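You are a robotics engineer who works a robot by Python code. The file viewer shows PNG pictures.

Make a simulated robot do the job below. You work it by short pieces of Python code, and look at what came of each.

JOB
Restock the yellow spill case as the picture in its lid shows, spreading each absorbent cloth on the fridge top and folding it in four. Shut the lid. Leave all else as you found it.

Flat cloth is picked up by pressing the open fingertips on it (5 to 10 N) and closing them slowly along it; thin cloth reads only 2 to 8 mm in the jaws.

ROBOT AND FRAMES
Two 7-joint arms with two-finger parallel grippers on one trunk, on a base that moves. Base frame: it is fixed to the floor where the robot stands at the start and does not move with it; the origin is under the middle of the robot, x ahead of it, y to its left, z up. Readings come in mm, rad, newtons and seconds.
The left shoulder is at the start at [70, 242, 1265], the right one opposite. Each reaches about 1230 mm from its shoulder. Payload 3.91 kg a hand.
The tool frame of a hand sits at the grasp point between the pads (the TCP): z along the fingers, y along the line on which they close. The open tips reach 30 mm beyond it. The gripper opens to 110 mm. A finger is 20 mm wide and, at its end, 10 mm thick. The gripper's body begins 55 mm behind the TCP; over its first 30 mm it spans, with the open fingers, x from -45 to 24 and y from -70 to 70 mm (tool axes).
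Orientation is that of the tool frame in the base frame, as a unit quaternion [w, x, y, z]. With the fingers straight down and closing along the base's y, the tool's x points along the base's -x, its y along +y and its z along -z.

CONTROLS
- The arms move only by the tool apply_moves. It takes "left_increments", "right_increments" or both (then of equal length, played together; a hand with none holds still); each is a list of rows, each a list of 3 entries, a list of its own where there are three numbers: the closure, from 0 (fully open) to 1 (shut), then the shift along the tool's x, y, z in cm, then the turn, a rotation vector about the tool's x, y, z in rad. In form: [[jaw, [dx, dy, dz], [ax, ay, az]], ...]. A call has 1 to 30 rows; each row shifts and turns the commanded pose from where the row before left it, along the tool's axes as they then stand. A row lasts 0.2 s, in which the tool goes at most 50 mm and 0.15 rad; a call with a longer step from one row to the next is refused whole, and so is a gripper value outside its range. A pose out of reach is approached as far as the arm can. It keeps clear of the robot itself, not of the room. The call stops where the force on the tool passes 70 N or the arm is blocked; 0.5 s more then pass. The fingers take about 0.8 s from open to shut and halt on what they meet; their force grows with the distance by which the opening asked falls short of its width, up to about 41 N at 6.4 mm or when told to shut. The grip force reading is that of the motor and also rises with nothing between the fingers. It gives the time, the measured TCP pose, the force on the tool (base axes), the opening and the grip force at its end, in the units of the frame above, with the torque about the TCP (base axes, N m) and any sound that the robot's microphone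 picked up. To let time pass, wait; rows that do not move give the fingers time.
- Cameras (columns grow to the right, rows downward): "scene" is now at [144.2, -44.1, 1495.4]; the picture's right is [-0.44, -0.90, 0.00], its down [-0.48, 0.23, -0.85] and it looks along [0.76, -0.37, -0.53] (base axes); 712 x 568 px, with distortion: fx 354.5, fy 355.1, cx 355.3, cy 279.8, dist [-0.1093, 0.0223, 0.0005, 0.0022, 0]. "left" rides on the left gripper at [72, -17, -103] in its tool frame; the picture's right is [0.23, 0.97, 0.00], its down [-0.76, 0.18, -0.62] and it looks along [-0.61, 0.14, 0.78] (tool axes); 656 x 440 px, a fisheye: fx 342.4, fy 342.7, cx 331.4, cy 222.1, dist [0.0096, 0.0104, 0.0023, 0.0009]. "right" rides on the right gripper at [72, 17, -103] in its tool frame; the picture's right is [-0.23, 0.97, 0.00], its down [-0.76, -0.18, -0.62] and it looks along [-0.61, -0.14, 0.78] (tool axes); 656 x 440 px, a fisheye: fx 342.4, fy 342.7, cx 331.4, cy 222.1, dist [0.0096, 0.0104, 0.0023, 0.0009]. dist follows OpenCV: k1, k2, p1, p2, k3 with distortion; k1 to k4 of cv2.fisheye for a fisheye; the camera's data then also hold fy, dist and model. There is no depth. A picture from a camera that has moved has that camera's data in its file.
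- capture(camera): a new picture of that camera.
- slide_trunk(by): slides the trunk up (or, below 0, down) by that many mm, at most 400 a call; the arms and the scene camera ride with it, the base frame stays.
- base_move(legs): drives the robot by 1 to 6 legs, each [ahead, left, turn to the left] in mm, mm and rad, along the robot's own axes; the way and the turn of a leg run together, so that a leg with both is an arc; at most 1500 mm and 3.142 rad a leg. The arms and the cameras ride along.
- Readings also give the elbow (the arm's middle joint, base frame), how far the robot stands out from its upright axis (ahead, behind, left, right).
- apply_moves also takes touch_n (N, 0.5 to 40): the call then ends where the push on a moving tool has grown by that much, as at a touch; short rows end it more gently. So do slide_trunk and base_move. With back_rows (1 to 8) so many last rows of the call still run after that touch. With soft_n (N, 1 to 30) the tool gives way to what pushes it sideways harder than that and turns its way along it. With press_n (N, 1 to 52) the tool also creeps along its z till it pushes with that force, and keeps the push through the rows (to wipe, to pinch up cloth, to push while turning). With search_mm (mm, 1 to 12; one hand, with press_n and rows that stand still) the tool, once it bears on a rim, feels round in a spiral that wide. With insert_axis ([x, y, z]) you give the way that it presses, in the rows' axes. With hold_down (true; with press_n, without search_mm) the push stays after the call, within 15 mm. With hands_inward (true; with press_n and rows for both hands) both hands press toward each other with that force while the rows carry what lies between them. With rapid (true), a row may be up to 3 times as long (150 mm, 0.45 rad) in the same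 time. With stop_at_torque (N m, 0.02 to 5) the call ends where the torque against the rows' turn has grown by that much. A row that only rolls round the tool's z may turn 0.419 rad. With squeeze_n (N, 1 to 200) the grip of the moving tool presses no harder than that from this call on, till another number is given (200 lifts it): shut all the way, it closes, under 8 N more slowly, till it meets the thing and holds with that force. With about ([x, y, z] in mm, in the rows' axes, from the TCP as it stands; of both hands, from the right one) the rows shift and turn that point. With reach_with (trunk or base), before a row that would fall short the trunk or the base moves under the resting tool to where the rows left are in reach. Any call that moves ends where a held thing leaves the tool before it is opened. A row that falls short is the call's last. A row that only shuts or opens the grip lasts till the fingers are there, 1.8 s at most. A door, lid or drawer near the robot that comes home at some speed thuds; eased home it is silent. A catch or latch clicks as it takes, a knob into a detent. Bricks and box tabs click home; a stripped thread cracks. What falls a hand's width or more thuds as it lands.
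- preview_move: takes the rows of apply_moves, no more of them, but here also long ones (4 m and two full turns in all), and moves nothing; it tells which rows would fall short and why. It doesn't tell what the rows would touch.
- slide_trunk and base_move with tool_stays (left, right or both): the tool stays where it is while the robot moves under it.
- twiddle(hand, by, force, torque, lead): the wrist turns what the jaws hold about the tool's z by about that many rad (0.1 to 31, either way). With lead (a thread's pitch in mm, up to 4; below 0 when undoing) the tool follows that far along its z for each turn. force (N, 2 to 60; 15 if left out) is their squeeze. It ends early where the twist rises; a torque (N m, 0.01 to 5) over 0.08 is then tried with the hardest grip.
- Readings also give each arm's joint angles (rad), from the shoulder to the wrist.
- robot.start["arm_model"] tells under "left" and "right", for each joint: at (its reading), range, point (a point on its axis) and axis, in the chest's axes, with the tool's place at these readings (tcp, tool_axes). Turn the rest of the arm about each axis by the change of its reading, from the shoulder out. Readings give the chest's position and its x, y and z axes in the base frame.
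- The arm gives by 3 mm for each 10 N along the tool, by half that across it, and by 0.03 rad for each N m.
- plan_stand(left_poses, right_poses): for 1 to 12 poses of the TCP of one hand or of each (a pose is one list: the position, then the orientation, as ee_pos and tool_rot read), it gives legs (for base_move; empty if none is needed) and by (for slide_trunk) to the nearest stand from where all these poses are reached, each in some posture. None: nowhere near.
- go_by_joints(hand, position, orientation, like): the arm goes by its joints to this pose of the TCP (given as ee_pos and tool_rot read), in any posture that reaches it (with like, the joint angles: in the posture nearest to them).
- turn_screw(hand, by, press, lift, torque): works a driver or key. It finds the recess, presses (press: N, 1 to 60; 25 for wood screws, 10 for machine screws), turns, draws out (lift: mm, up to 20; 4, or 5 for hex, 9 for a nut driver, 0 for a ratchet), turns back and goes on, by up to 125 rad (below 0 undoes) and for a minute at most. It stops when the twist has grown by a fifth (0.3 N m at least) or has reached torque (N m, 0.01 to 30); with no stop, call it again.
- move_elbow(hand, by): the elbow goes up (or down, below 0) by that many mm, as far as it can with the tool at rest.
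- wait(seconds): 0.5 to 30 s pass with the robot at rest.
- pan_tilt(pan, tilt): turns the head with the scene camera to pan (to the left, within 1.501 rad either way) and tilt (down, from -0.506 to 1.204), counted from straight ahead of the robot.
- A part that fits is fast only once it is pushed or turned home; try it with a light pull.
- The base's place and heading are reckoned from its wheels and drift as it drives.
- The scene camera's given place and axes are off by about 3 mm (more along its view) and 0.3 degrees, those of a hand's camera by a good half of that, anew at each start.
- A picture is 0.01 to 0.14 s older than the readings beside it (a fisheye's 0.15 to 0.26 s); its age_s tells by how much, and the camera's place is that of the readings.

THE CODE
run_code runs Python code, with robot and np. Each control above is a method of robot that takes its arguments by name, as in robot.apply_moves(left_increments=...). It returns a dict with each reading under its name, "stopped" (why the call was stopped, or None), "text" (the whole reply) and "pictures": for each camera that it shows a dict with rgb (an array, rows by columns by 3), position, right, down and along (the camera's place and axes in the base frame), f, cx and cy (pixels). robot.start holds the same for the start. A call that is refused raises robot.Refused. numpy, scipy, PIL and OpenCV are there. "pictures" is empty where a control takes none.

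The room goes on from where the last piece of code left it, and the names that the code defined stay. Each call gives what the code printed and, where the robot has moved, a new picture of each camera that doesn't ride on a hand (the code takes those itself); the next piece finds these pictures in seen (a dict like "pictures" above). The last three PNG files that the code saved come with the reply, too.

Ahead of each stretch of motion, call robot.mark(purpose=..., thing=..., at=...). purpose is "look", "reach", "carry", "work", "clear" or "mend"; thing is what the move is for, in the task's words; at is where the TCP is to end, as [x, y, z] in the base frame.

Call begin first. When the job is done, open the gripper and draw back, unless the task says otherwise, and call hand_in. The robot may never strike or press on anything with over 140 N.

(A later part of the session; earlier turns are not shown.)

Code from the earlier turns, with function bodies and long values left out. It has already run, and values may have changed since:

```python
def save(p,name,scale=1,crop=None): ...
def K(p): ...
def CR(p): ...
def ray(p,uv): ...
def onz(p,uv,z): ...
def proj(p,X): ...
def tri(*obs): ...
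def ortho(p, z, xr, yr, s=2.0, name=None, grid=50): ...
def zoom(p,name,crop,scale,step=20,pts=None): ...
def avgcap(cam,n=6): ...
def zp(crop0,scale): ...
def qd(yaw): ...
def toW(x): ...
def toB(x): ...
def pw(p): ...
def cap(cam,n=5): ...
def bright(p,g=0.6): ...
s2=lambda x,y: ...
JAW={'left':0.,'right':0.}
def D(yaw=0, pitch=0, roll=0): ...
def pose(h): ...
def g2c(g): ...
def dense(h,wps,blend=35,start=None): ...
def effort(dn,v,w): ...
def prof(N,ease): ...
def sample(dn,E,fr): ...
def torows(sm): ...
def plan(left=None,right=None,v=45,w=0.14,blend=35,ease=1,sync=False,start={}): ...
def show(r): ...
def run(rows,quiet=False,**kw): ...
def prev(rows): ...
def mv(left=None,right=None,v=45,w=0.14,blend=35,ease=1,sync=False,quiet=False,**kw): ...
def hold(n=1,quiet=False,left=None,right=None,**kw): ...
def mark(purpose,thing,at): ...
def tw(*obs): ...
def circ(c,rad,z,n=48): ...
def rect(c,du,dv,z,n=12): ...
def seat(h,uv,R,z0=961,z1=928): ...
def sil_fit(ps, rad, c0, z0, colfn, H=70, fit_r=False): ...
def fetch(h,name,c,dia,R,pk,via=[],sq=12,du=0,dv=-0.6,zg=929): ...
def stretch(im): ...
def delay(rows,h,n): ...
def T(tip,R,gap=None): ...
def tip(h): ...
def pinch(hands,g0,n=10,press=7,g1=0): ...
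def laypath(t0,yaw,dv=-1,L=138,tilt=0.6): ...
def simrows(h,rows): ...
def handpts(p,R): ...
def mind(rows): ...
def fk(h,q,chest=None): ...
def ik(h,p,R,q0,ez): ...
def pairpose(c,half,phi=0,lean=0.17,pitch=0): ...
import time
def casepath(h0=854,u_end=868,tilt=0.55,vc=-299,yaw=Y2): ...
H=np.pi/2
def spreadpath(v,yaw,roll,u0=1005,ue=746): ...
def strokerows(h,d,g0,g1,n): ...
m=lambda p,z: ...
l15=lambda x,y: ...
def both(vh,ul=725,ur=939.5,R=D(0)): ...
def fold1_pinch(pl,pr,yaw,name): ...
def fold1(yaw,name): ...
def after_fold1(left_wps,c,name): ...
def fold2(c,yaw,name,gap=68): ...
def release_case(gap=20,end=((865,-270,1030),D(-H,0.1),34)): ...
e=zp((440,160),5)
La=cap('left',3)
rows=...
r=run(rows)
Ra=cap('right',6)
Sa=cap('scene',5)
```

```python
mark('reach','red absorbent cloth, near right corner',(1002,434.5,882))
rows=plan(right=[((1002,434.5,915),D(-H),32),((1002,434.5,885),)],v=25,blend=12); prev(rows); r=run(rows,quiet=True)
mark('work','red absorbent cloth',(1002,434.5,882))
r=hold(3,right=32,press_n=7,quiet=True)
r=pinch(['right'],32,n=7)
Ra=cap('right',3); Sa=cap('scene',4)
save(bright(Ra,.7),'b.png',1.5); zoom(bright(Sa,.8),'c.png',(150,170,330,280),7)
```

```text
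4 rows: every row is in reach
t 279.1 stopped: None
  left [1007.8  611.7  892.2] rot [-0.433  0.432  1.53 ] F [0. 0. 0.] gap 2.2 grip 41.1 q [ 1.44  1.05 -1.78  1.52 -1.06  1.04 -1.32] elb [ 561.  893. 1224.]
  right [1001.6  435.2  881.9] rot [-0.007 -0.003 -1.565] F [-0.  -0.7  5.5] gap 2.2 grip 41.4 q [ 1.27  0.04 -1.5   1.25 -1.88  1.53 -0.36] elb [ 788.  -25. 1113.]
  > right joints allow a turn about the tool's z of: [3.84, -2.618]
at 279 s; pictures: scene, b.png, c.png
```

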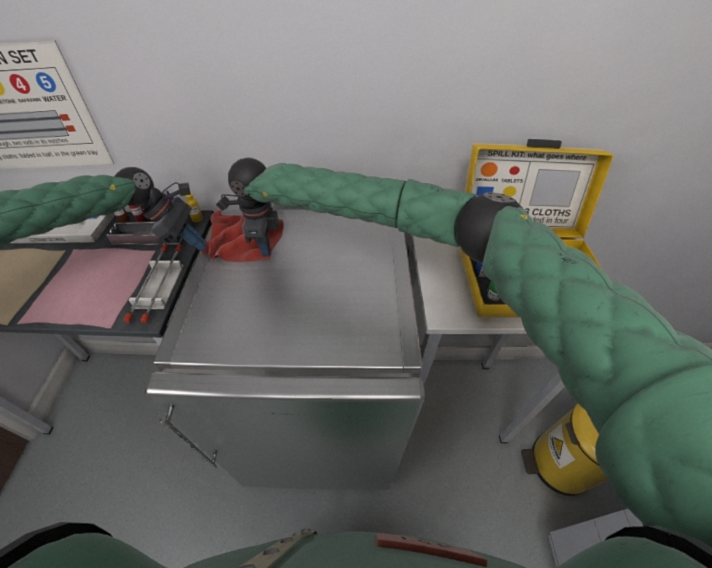

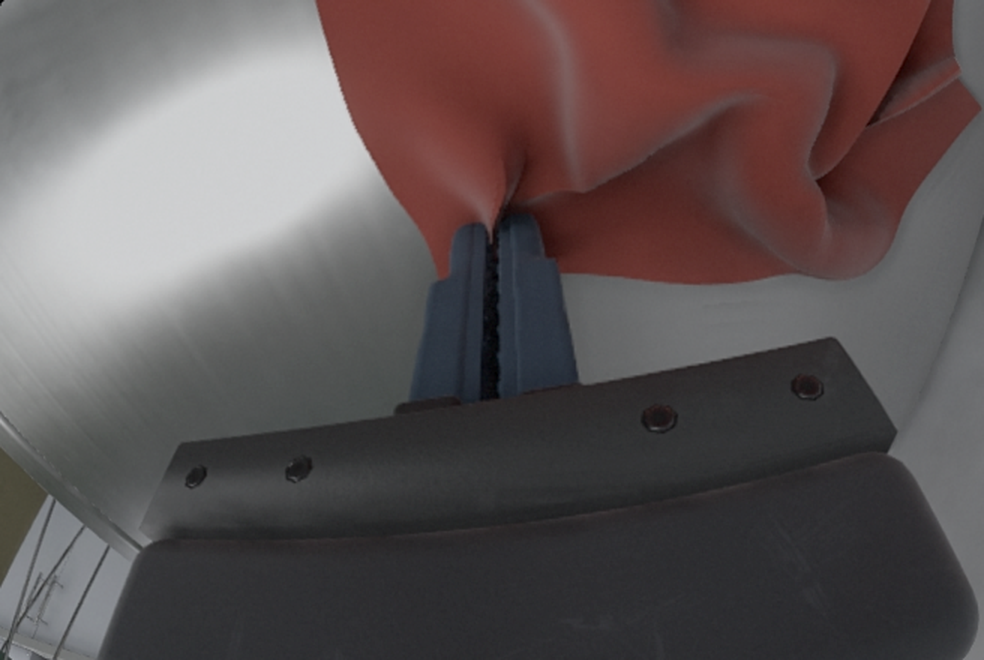

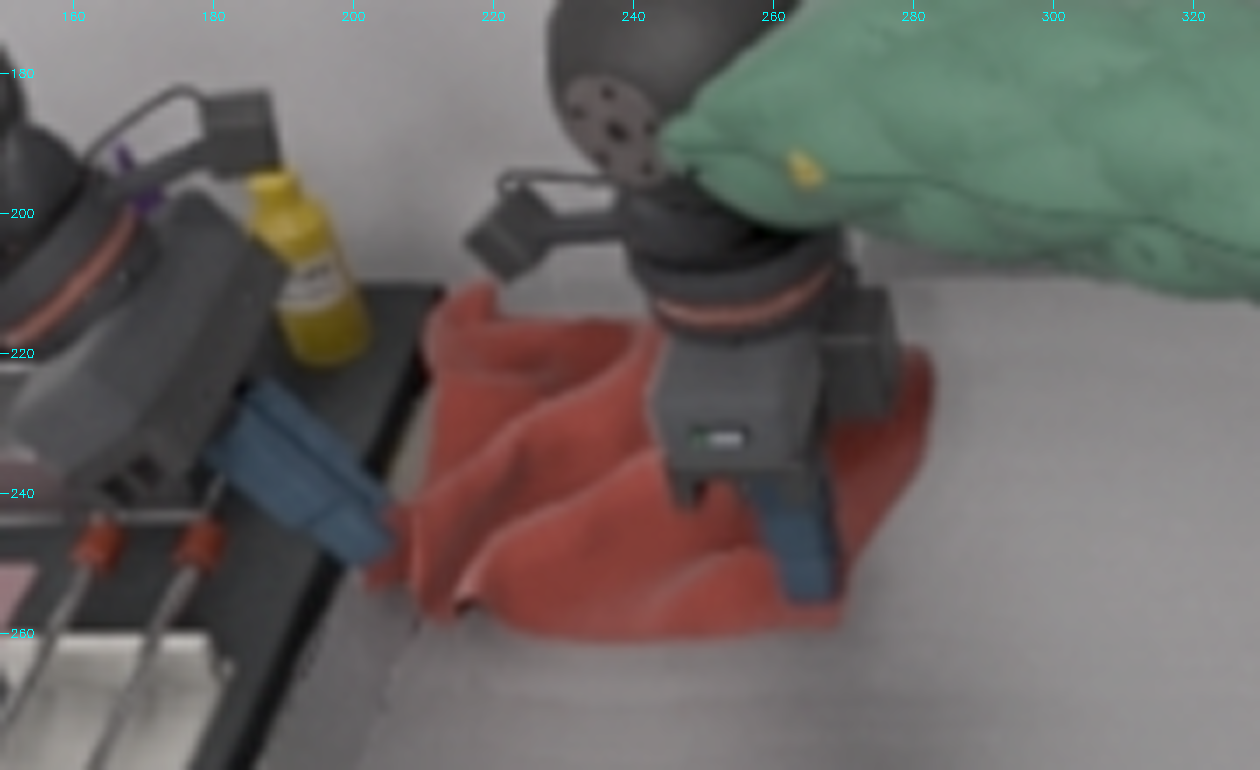

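```python
mark('work','red absorbent cloth, spreading',(1035,512,1142))
rows=plan(left=[T((1012,570,935),D(H,0,-0.35),0),T((1030,515,1060),D(H,0,-0.17)),T((1035,507,1115),D(H,0,-0.14),0)],
          right=[T((1010,372,935),D(-H,0,0.12),0),T((1030,303,1060),D(-H,0,0.14)),T((1035,293,1115),D(-H,0,0.14),0)],v=28,ease=2,sync=True)
print(mind(rows)); prev(rows); r=run(rows); time.sleep(1.5)
Sa=cap('scene',3); zoom(bright(Sa,.8),'c.png',(150,80,400,280),5)
La=cap('left',2); Ra=cap('right',2); save(bright(La,.7),'a.png',1.5); save(bright(Ra,.7),'b.png',1.5)
print(tip('left'),tip('right'))
```

```text
[70, 70, 71, 73, 75, 74, 71, 69, 67, 65, 64, 63, 62]
13 rows: every row is in reach
t 282.7 stopped: None
  left [1035.   511.  1144.2] rot [-0.113  0.115  1.571] F [-0.5 -0.1  0.4] gap 2.2 grip 40.4 q [ 1.86  0.89 -1.84  1.64 -1.29  1.42 -0.86] elb [ 623.  838. 1363.]
  right [1034.3  287.  1140.7] rot [ 0.112  0.115 -1.572] F [ 0.2 -0.3 -0.3] gap 2.2 grip 41.3 q [ 1.47  0.31 -1.29  1.5  -1.64  1.67 -0.4 ] elb [ 793. -175. 1224.]
  > left joints allow a turn about the tool's z of: [2.094, -4.014]
  > right joints allow a turn about the tool's z of: [3.491, -2.443]
[1034.92645268  506.6337534  1114.51312454] [1034.29798637  291.27409039 1111.01285654]
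at 286 s; pictures: scene, c.png, a.png, b.png
```

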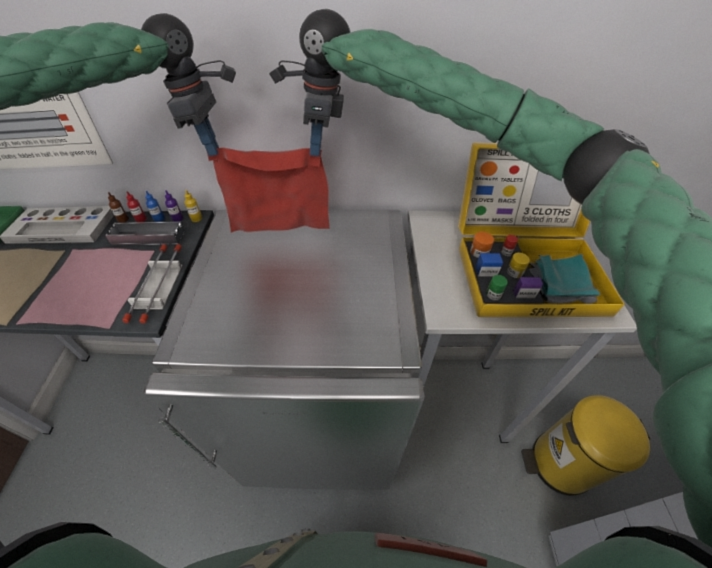

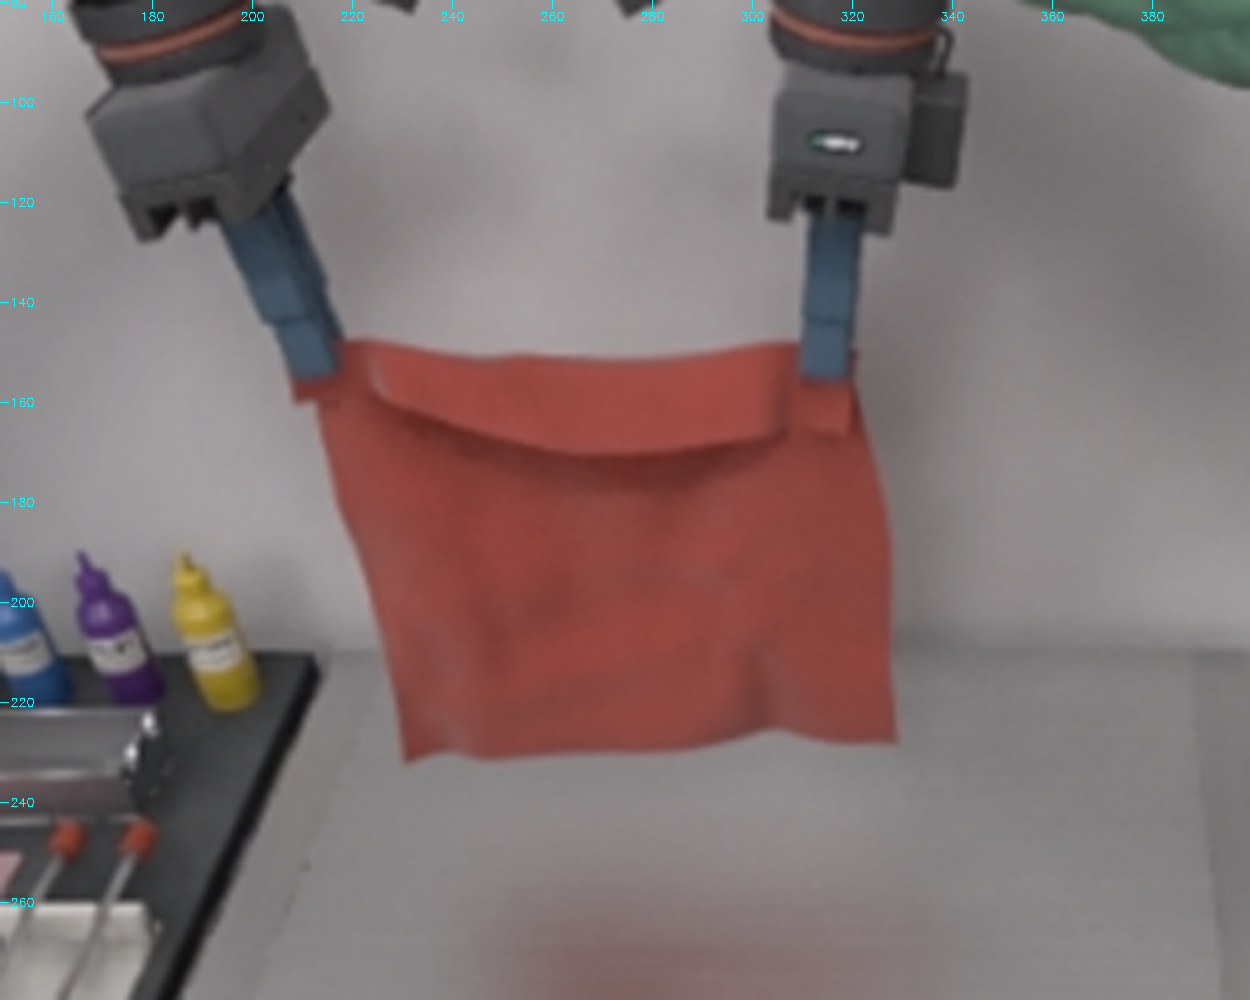

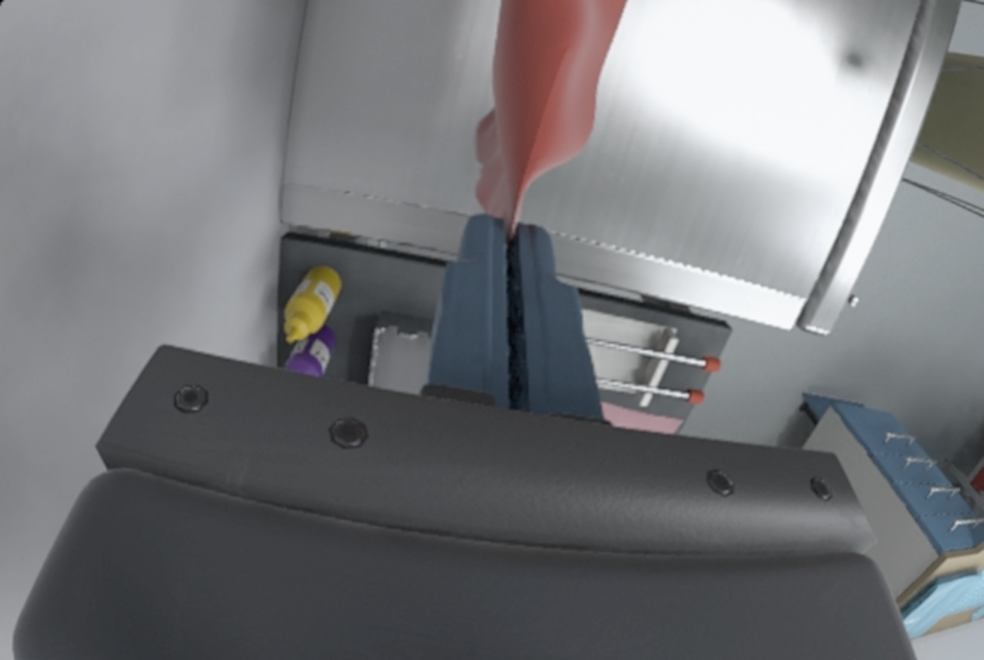

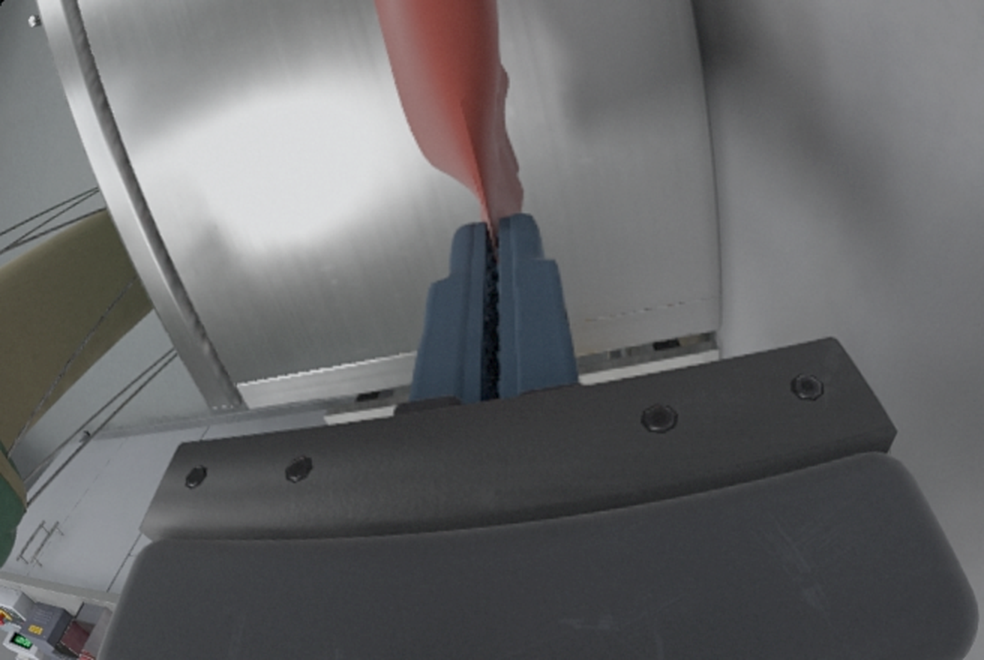

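```python
def spreadpath(v,yaw,roll,u0=1035,ue=748):
    R=D(yaw,0,roll)
    return [T((u0-3,v,850+236),R,0),T((u0-32,v,850+200),R),T((890,v,850+115),R),T((ue+35,v,850+48),R),T((ue,v,850+32),R)]
rows=plan(left=spreadpath(510,H,-0.14),right=spreadpath(289,-H,0.14),v=24,ease=2,sync=True)
prev(rows); mark('work','red absorbent cloth, spreading',(748,514,912))
r=run(rows)
Sa=cap('scene',4); La=cap('left',3); Ra=cap('right',3)
zoom(Sa,'c.png',(150,220,370,380),5); save(bright(La,.7),'a.png',1.5); save(bright(Ra,.7),'b.png',1.5)
print(tip('left'),tip('right'))
```

```text
18 rows: every row is in reach
t 289.6 stopped: None
  left [748.1 516.3 912. ] rot [-0.106  0.113  1.563] F [-0.2  0.1  0.3] gap 2.2 grip 40.9 q [ 1.63  1.22 -2.02  2.26 -1.75  1.14 -0.53] elb [ 483.  937. 1269.]
  right [748.8 284.8 911.4] rot [ 0.11   0.11  -1.571] F [ 0.3 -0.5 -0.2] gap 2.2 grip 41.0 q [ 1.15  0.45 -1.49  2.1  -1.96  1.53  0.05] elb [ 730. -244. 1070.]
  > left joints allow a turn about the tool's z of: [2.443, -3.491]
  > right joints allow a turn about the tool's z of: [3.142, -3.142]
[747.91902102 512.0979155  882.28995678] [748.81010269 288.94669316 881.69471575]
at 290 s; pictures: scene, c.png, a.png, b.png
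```

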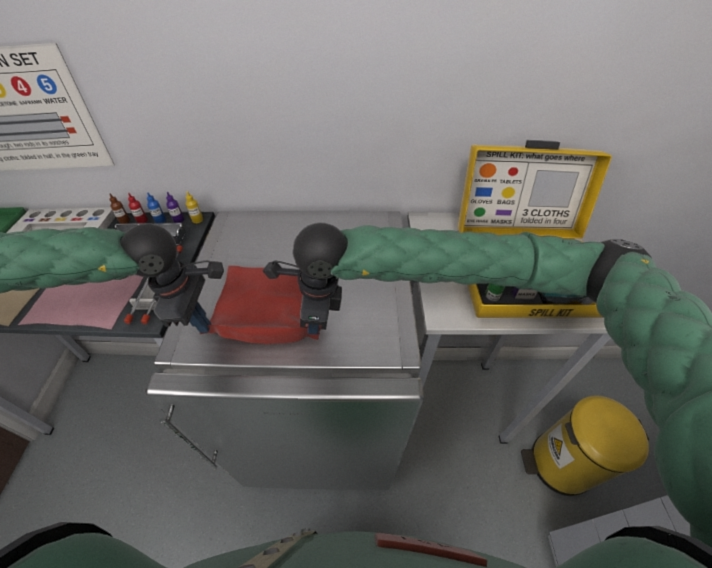

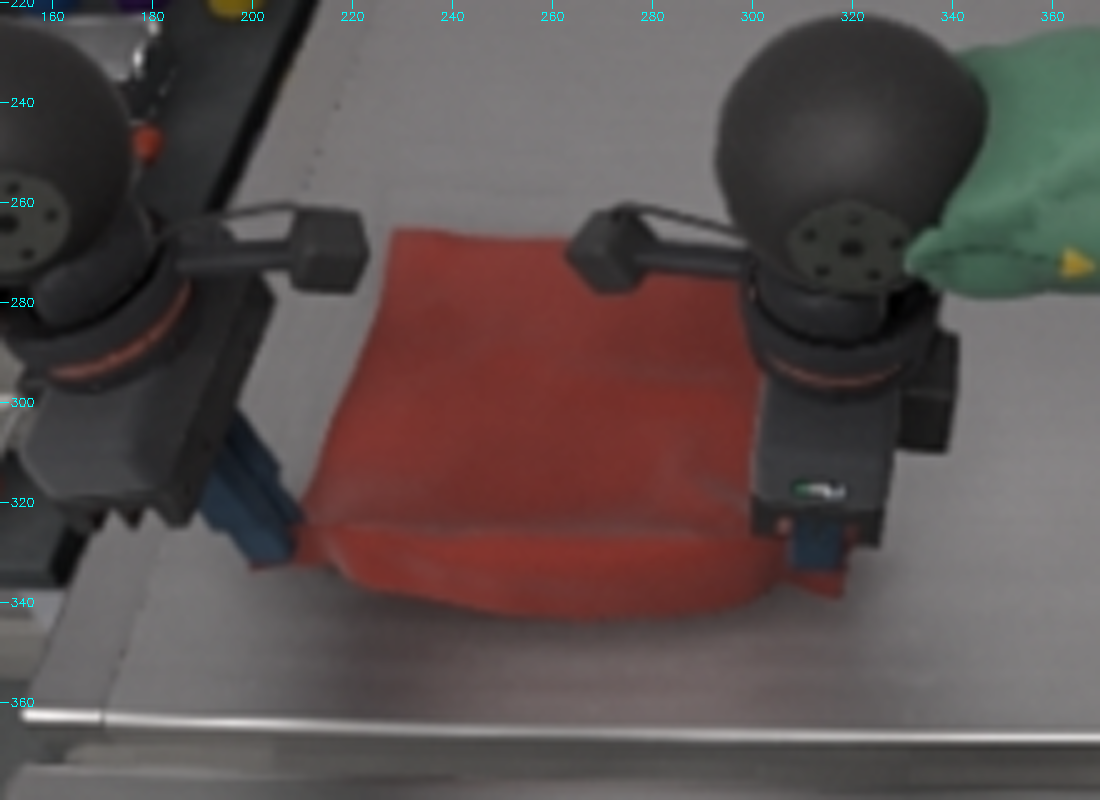

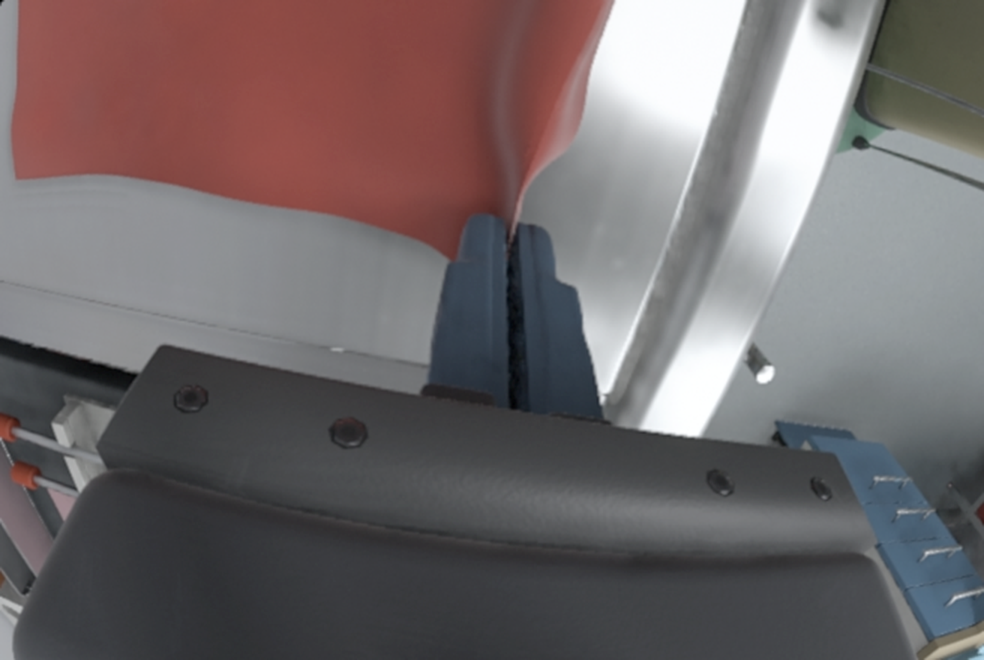

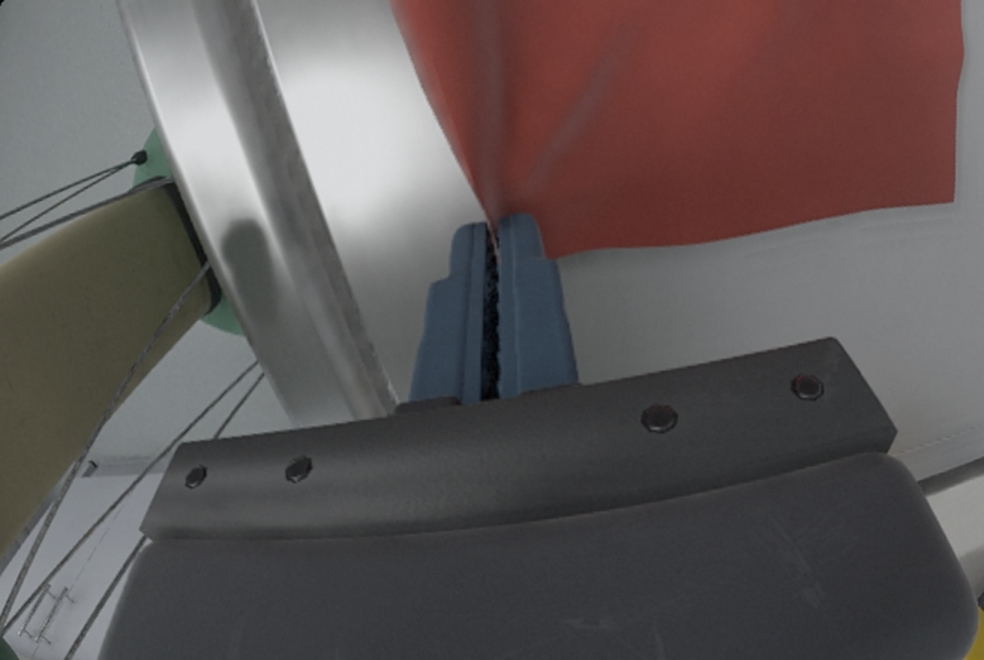

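```python
RL=D(H,0,-0.14); RR=D(-H,0,0.14)
rows=plan(left=[T((749,512,867),RL),T((762,512,856),RL)],right=[T((749,288.5,867),RR),T((762,288.5,856),RR)],v=8,ease=1,sync=True,blend=6)
mark('work','red absorbent cloth, spreading',(762,516,885))
r=run(rows)
Sa=cap('scene',4); La=cap('left',3); Ra=cap('right',3)
zoom(Sa,'c.png',(170,290,350,370),7); zoom(bright(La,.7),'a.png',(230,0,450,240),4); zoom(bright(Ra,.7),'b.png',(230,0,450,240),4)
print(tip('left'),tip('right'))
```

```text
t 290.9 stopped: None
  left [762.  516.  886.2] rot [-0.112  0.108  1.571] F [-0.6  0.1  2.1] gap 2.2 grip 41.2 q [ 1.63  1.18 -2.06  2.22 -1.77  1.09 -0.52] elb [ 499.  930. 1265.]
  right [761.7 284.3 886.6] rot [ 0.108  0.11  -1.571] F [ 0.  -0.2  1.1] gap 2.2 grip 41.3 q [ 1.14  0.45 -1.5   2.06 -1.98  1.5   0.02] elb [ 726. -245. 1058.]
  > left joints allow a turn about the tool's z of: [2.443, -3.491]
  > right joints allow a turn about the tool's z of: [3.316, -3.142]
[762.05128312 511.76560233 856.49432178] [761.68617576 288.40254794 856.88856681]
at 291 s; pictures: scene, c.png, a.png, b.png
```

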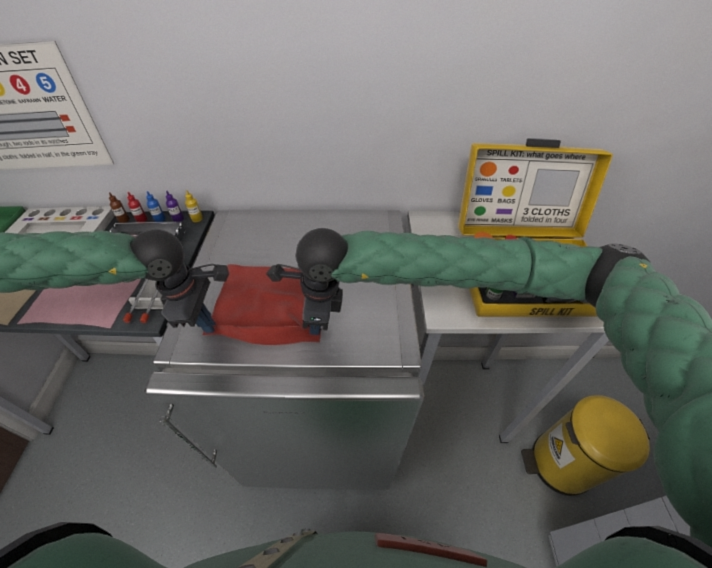

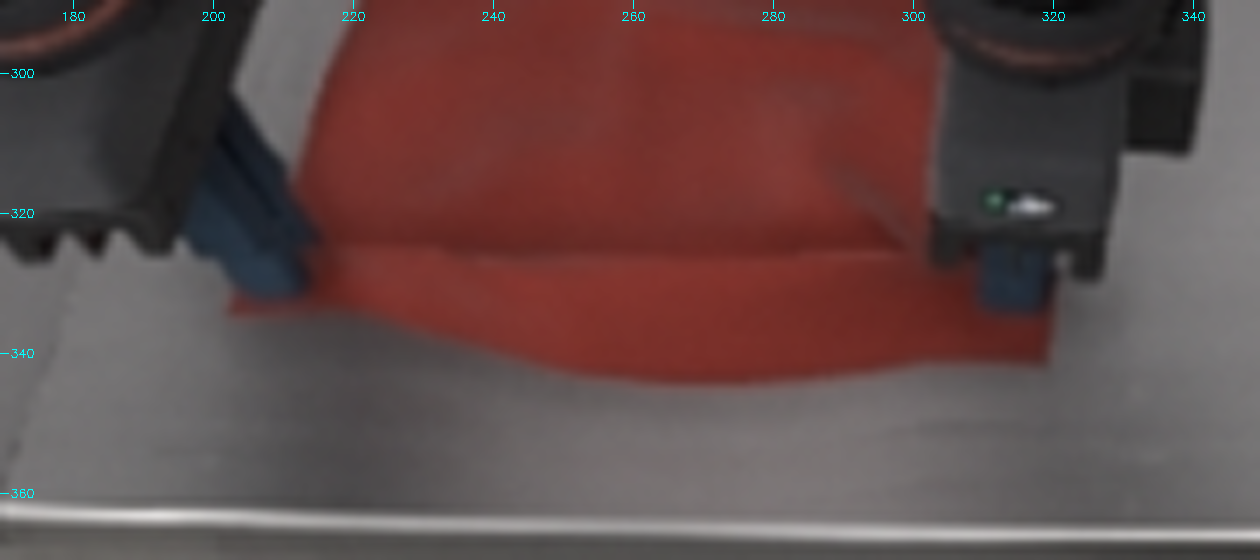

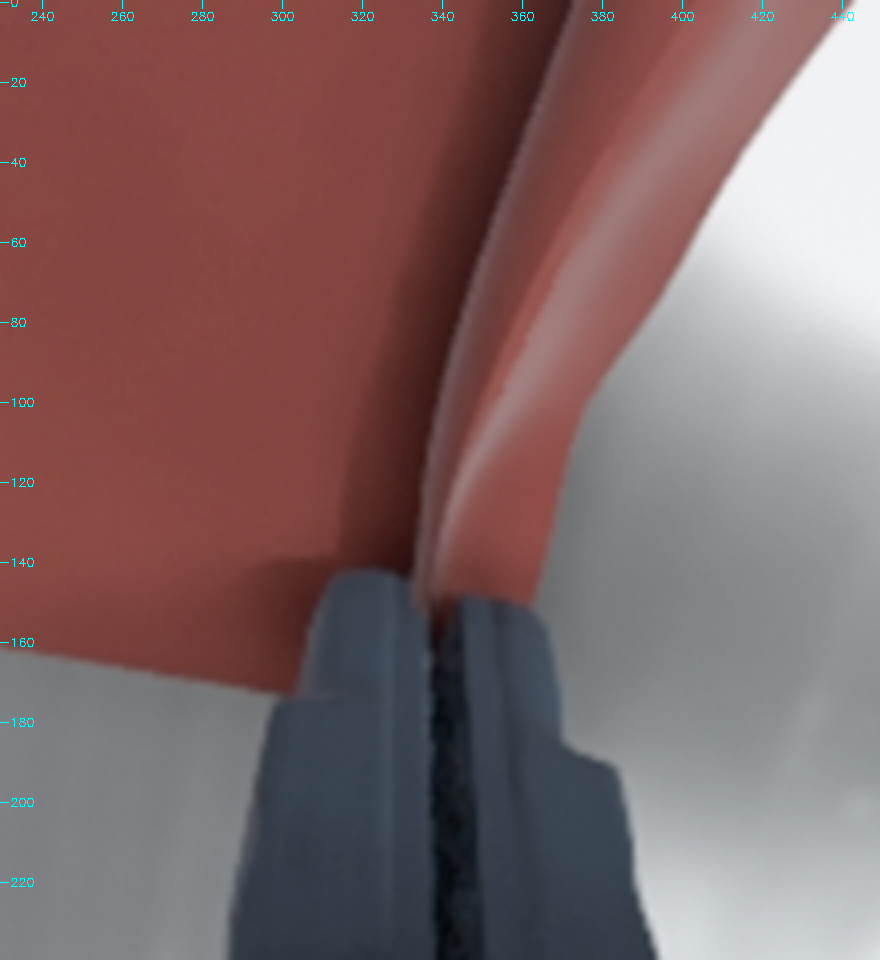

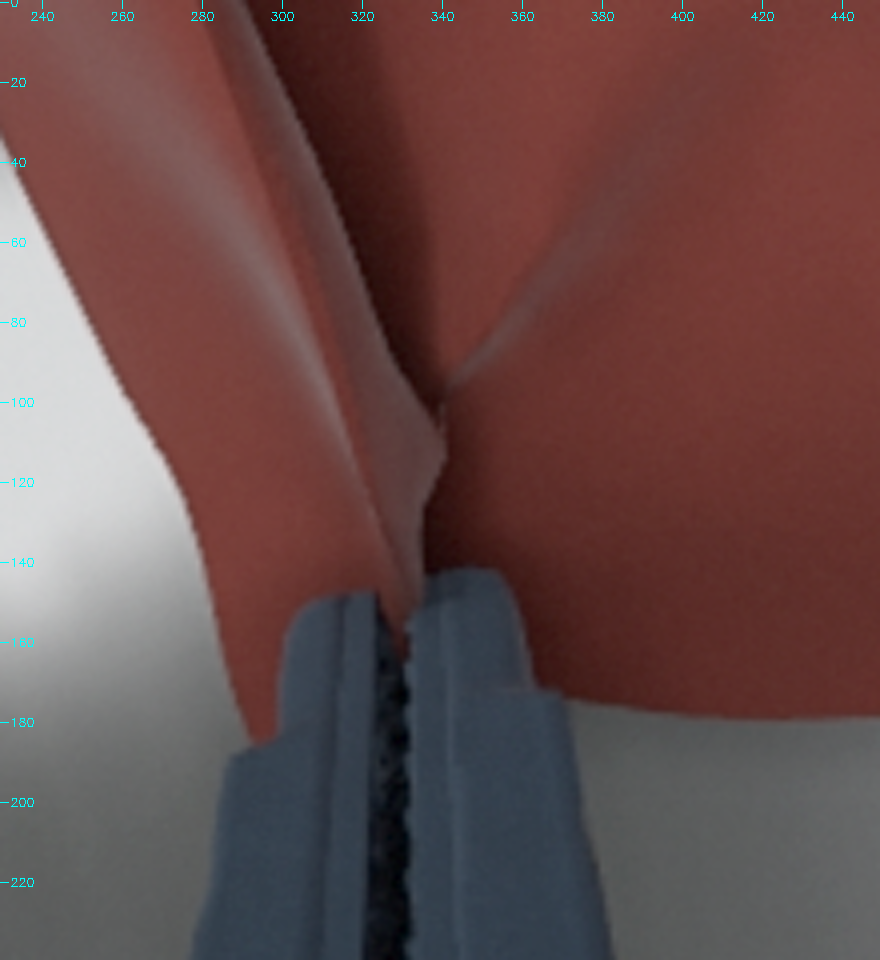

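```python
rows={'left':[[1,[0,0,0],[0,0,0]]]*2+strokerows('left',(-23,2,0),3,38,7),'right':[[1,[0,0,0],[0,0,0]]]*2+strokerows('right',(-21,-2,0),3,36,7)}
mark('work','red absorbent cloth, spreading',(740,518,883))
r=run(rows,press_n=5)
pl=pose('left')[0]; pr=pose('right')[0]
mark('reach','red absorbent cloth, first fold',(722,400,960))
rl=plan(left=[(pl+[0,5,45],RL),((728,505,975),D(0.9),44),((722,402,960),D(0),46)],v=32,w=0.12,blend=30)
rr=plan(right=[(pr+[0,-5,45],RR),((900,290,975),D(-0.9),44),((945,398,960),D(0),46)],v=36,w=0.14,blend=30)
rows=delay({**rl,**rr},'left',0); m=mind(rows); print(m); prev(rows)
if min(m)>40:
    r=run(rows)
    Sa=cap('scene',4); La=cap('left',4); Ra=cap('right',4)
    ortho(Sa,855,(670,1010),(230,570),3,'c.png',grid=50)
    ortho(bright(La,.7),852,(680,880),(240,560),3,'a.png',grid=50)
    ortho(bright(Ra,.7),852,(860,1060),(240,560),3,'b.png',grid=50);
```

```text
t 293.1 stopped: None
  left [739.6 516.9 882.6] rot [-0.112  0.106  1.57 ] F [ 0.8 -0.   4.1] gap 38.2 grip 0.1 q [ 1.62  1.21 -2.07  2.26 -1.8   1.09 -0.5 ] elb [ 486.  936. 1260.]
  right [741.2 283.5 882.8] rot [ 0.106  0.103 -1.565] F [ 1.6 -0.3  6.4] gap 36.3 grip 0.1 q [ 1.12  0.45 -1.52  2.1  -2.    1.51  0.05] elb [ 723. -245. 1053.]
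  > left joints allow a turn about the tool's z of: [2.443, -3.491]
  > right joints allow a turn about the tool's z of: [3.316, -3.142]
[77, 80, 82, 90, 100, 103, 98, 93, 89, 70, 53, 50, 62, 80, 84, 83]
16 rows: every row is in reach
t 297.4 stopped: None
  left [721.5 402.3 958.2] rot [0.004 0.002 0.001] F [-0.2  0.1  0.2] gap 44.2 grip 0.0 q [ 1.73  0.95 -2.04  2.37 -1.76  1.28 -1.71] elb [ 604.  862. 1307.]
  right [944.8 395.6 958.8] rot [ 0.002  0.002 -0.007] F [ 0.  -0.4  0.1] gap 45.3 grip 0.0 q [ 1.39  0.16 -1.56  1.52 -1.75  1.54 -1.76] elb [ 800.  -91. 1175.]
  > left joints allow a turn about the tool's z of: [1.222, -4.712]
  > right joints allow a turn about the tool's z of: [4.887, -1.222]
at 297 s; pictures: scene, c.png, a.png, b.png
```

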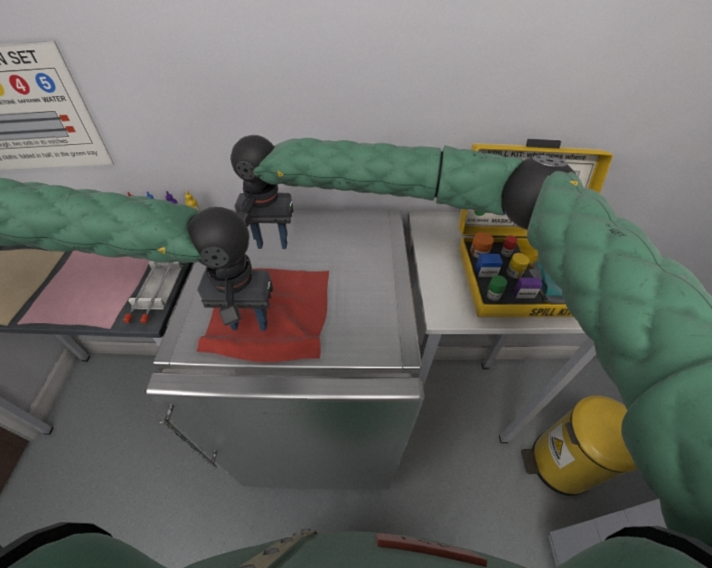

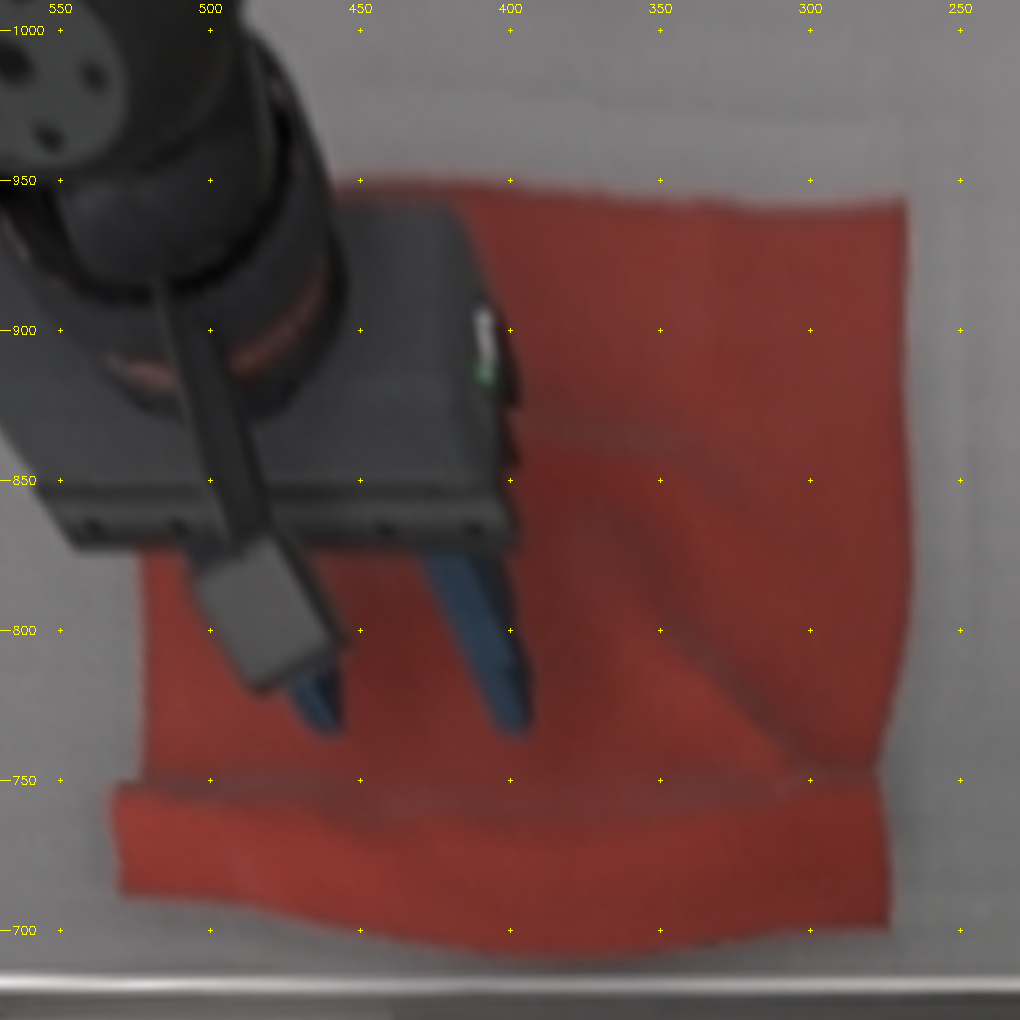

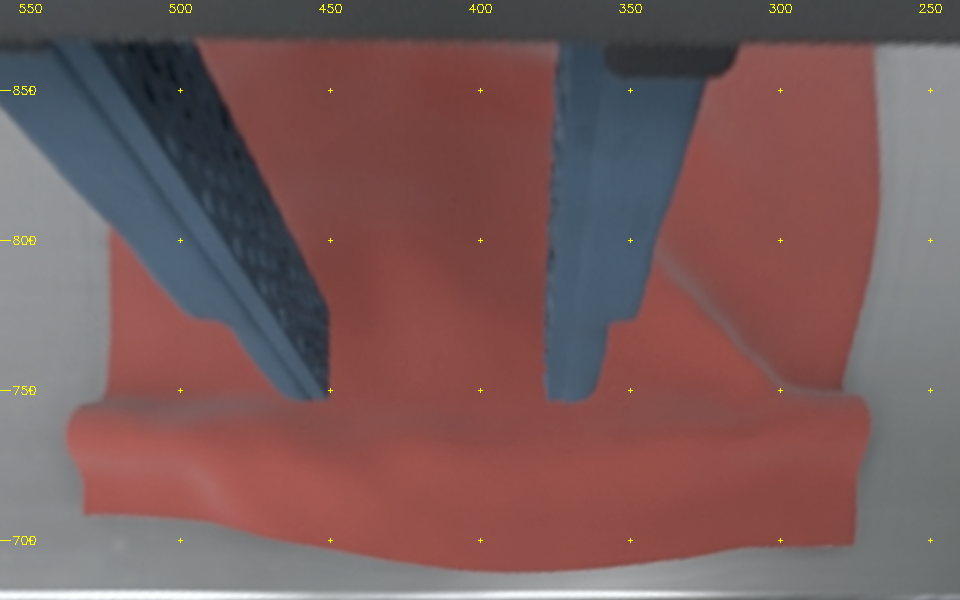

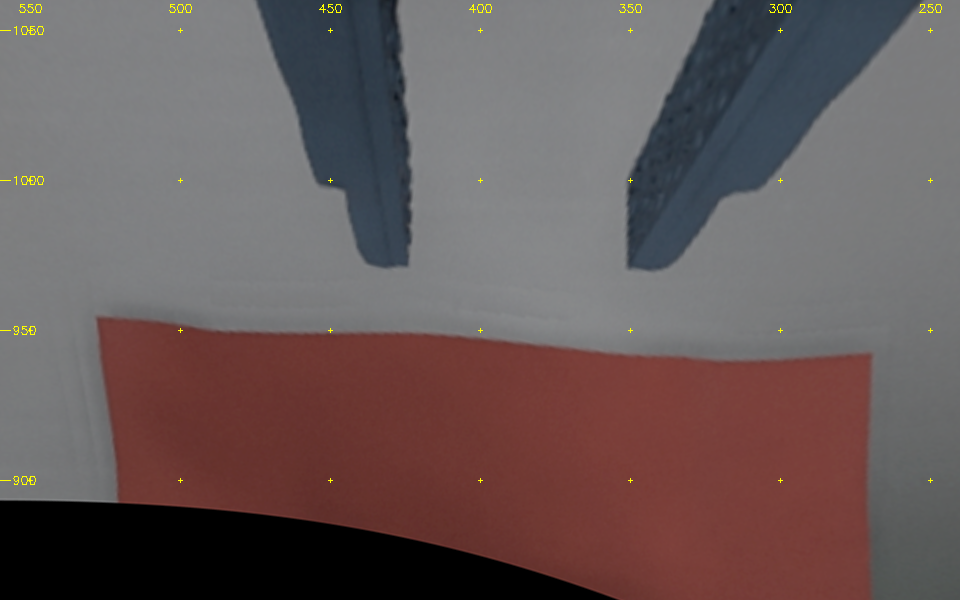

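```python
import inspect
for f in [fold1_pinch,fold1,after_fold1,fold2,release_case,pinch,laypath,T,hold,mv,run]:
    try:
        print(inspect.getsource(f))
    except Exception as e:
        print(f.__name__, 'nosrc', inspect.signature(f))
print(pose('left'),pose('right'),JAW)
p=cap('scene',2)
save(p['rgb'],'sc.png') if False else None
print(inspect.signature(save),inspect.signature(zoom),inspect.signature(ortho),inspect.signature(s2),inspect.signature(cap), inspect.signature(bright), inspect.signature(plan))
```

```text
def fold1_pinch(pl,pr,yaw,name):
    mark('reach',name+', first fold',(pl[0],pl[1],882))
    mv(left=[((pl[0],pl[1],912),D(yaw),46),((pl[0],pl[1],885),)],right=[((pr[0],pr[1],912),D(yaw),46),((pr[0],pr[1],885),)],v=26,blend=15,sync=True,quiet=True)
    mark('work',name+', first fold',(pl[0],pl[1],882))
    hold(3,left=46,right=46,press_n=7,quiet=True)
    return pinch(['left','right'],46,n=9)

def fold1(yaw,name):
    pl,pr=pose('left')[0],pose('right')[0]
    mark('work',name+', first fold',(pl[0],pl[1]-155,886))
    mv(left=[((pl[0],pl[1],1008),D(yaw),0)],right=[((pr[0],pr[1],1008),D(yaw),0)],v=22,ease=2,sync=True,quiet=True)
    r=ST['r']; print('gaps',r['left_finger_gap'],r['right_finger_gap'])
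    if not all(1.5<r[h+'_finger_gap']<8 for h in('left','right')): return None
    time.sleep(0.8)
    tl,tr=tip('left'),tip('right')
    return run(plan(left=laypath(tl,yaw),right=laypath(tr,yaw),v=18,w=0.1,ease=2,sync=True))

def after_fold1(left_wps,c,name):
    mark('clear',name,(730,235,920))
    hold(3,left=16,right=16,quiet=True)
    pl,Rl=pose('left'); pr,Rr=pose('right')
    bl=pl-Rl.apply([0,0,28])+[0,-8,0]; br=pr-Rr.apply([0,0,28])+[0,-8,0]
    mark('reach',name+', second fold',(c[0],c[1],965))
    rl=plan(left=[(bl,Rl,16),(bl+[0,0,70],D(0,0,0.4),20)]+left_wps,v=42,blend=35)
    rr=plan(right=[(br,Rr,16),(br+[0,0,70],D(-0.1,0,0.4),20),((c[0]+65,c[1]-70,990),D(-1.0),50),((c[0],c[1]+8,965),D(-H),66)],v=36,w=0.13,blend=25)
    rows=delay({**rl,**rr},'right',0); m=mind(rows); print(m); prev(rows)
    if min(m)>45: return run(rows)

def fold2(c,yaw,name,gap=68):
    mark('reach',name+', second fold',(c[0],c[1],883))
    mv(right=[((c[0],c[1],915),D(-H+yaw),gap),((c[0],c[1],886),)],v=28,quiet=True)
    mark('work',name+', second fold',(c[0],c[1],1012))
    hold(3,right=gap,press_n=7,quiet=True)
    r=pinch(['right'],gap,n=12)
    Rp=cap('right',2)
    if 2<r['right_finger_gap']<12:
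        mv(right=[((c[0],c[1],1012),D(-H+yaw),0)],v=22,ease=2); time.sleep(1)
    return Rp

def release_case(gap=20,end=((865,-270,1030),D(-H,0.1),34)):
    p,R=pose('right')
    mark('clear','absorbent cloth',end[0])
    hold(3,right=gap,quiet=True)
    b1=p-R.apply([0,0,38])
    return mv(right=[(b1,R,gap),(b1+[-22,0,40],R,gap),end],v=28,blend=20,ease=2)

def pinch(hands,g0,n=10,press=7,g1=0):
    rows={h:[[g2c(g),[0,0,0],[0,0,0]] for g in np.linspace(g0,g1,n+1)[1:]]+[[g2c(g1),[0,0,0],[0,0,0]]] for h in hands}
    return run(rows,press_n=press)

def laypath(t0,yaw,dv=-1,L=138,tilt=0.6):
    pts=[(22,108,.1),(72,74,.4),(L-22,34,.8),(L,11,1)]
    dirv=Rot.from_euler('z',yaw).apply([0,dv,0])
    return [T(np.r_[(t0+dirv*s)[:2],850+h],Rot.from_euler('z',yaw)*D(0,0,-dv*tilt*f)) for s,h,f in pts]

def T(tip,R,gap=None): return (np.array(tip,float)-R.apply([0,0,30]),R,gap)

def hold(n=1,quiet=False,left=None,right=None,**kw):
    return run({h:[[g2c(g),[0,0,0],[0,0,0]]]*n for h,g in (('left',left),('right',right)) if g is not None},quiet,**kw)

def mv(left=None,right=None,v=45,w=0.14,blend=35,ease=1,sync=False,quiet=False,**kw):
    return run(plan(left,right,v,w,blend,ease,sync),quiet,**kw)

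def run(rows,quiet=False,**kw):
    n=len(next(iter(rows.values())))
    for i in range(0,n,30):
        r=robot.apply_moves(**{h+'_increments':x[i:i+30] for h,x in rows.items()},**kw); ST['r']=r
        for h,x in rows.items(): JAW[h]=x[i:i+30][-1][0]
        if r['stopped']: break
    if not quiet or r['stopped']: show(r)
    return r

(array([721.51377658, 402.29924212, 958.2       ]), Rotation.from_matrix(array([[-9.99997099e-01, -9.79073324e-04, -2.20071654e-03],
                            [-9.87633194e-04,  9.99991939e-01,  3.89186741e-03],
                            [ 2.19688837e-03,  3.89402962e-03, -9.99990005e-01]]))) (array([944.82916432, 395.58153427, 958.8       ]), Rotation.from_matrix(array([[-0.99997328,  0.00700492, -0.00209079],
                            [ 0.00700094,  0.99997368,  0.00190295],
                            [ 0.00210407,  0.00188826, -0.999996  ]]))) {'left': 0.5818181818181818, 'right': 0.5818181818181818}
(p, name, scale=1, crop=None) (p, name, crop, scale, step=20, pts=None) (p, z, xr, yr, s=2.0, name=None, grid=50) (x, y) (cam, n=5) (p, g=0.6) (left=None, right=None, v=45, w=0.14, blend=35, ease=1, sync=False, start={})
at 297 s; pictures: none, as the robot has not moved
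```

```python
p=cap('scene',2)
save(p,'sc.png',1.5)
L=cap('left',2);Rr=cap('right',2)
ortho(bright(L),851,(660,1000),(220,580),2.0,'ol.png',50)
ortho(bright(Rr),851,(660,1000),(220,580),2.0,'or.png',50)
```

```text
at 297 s; pictures: sc.png, ol.png, or.png
```

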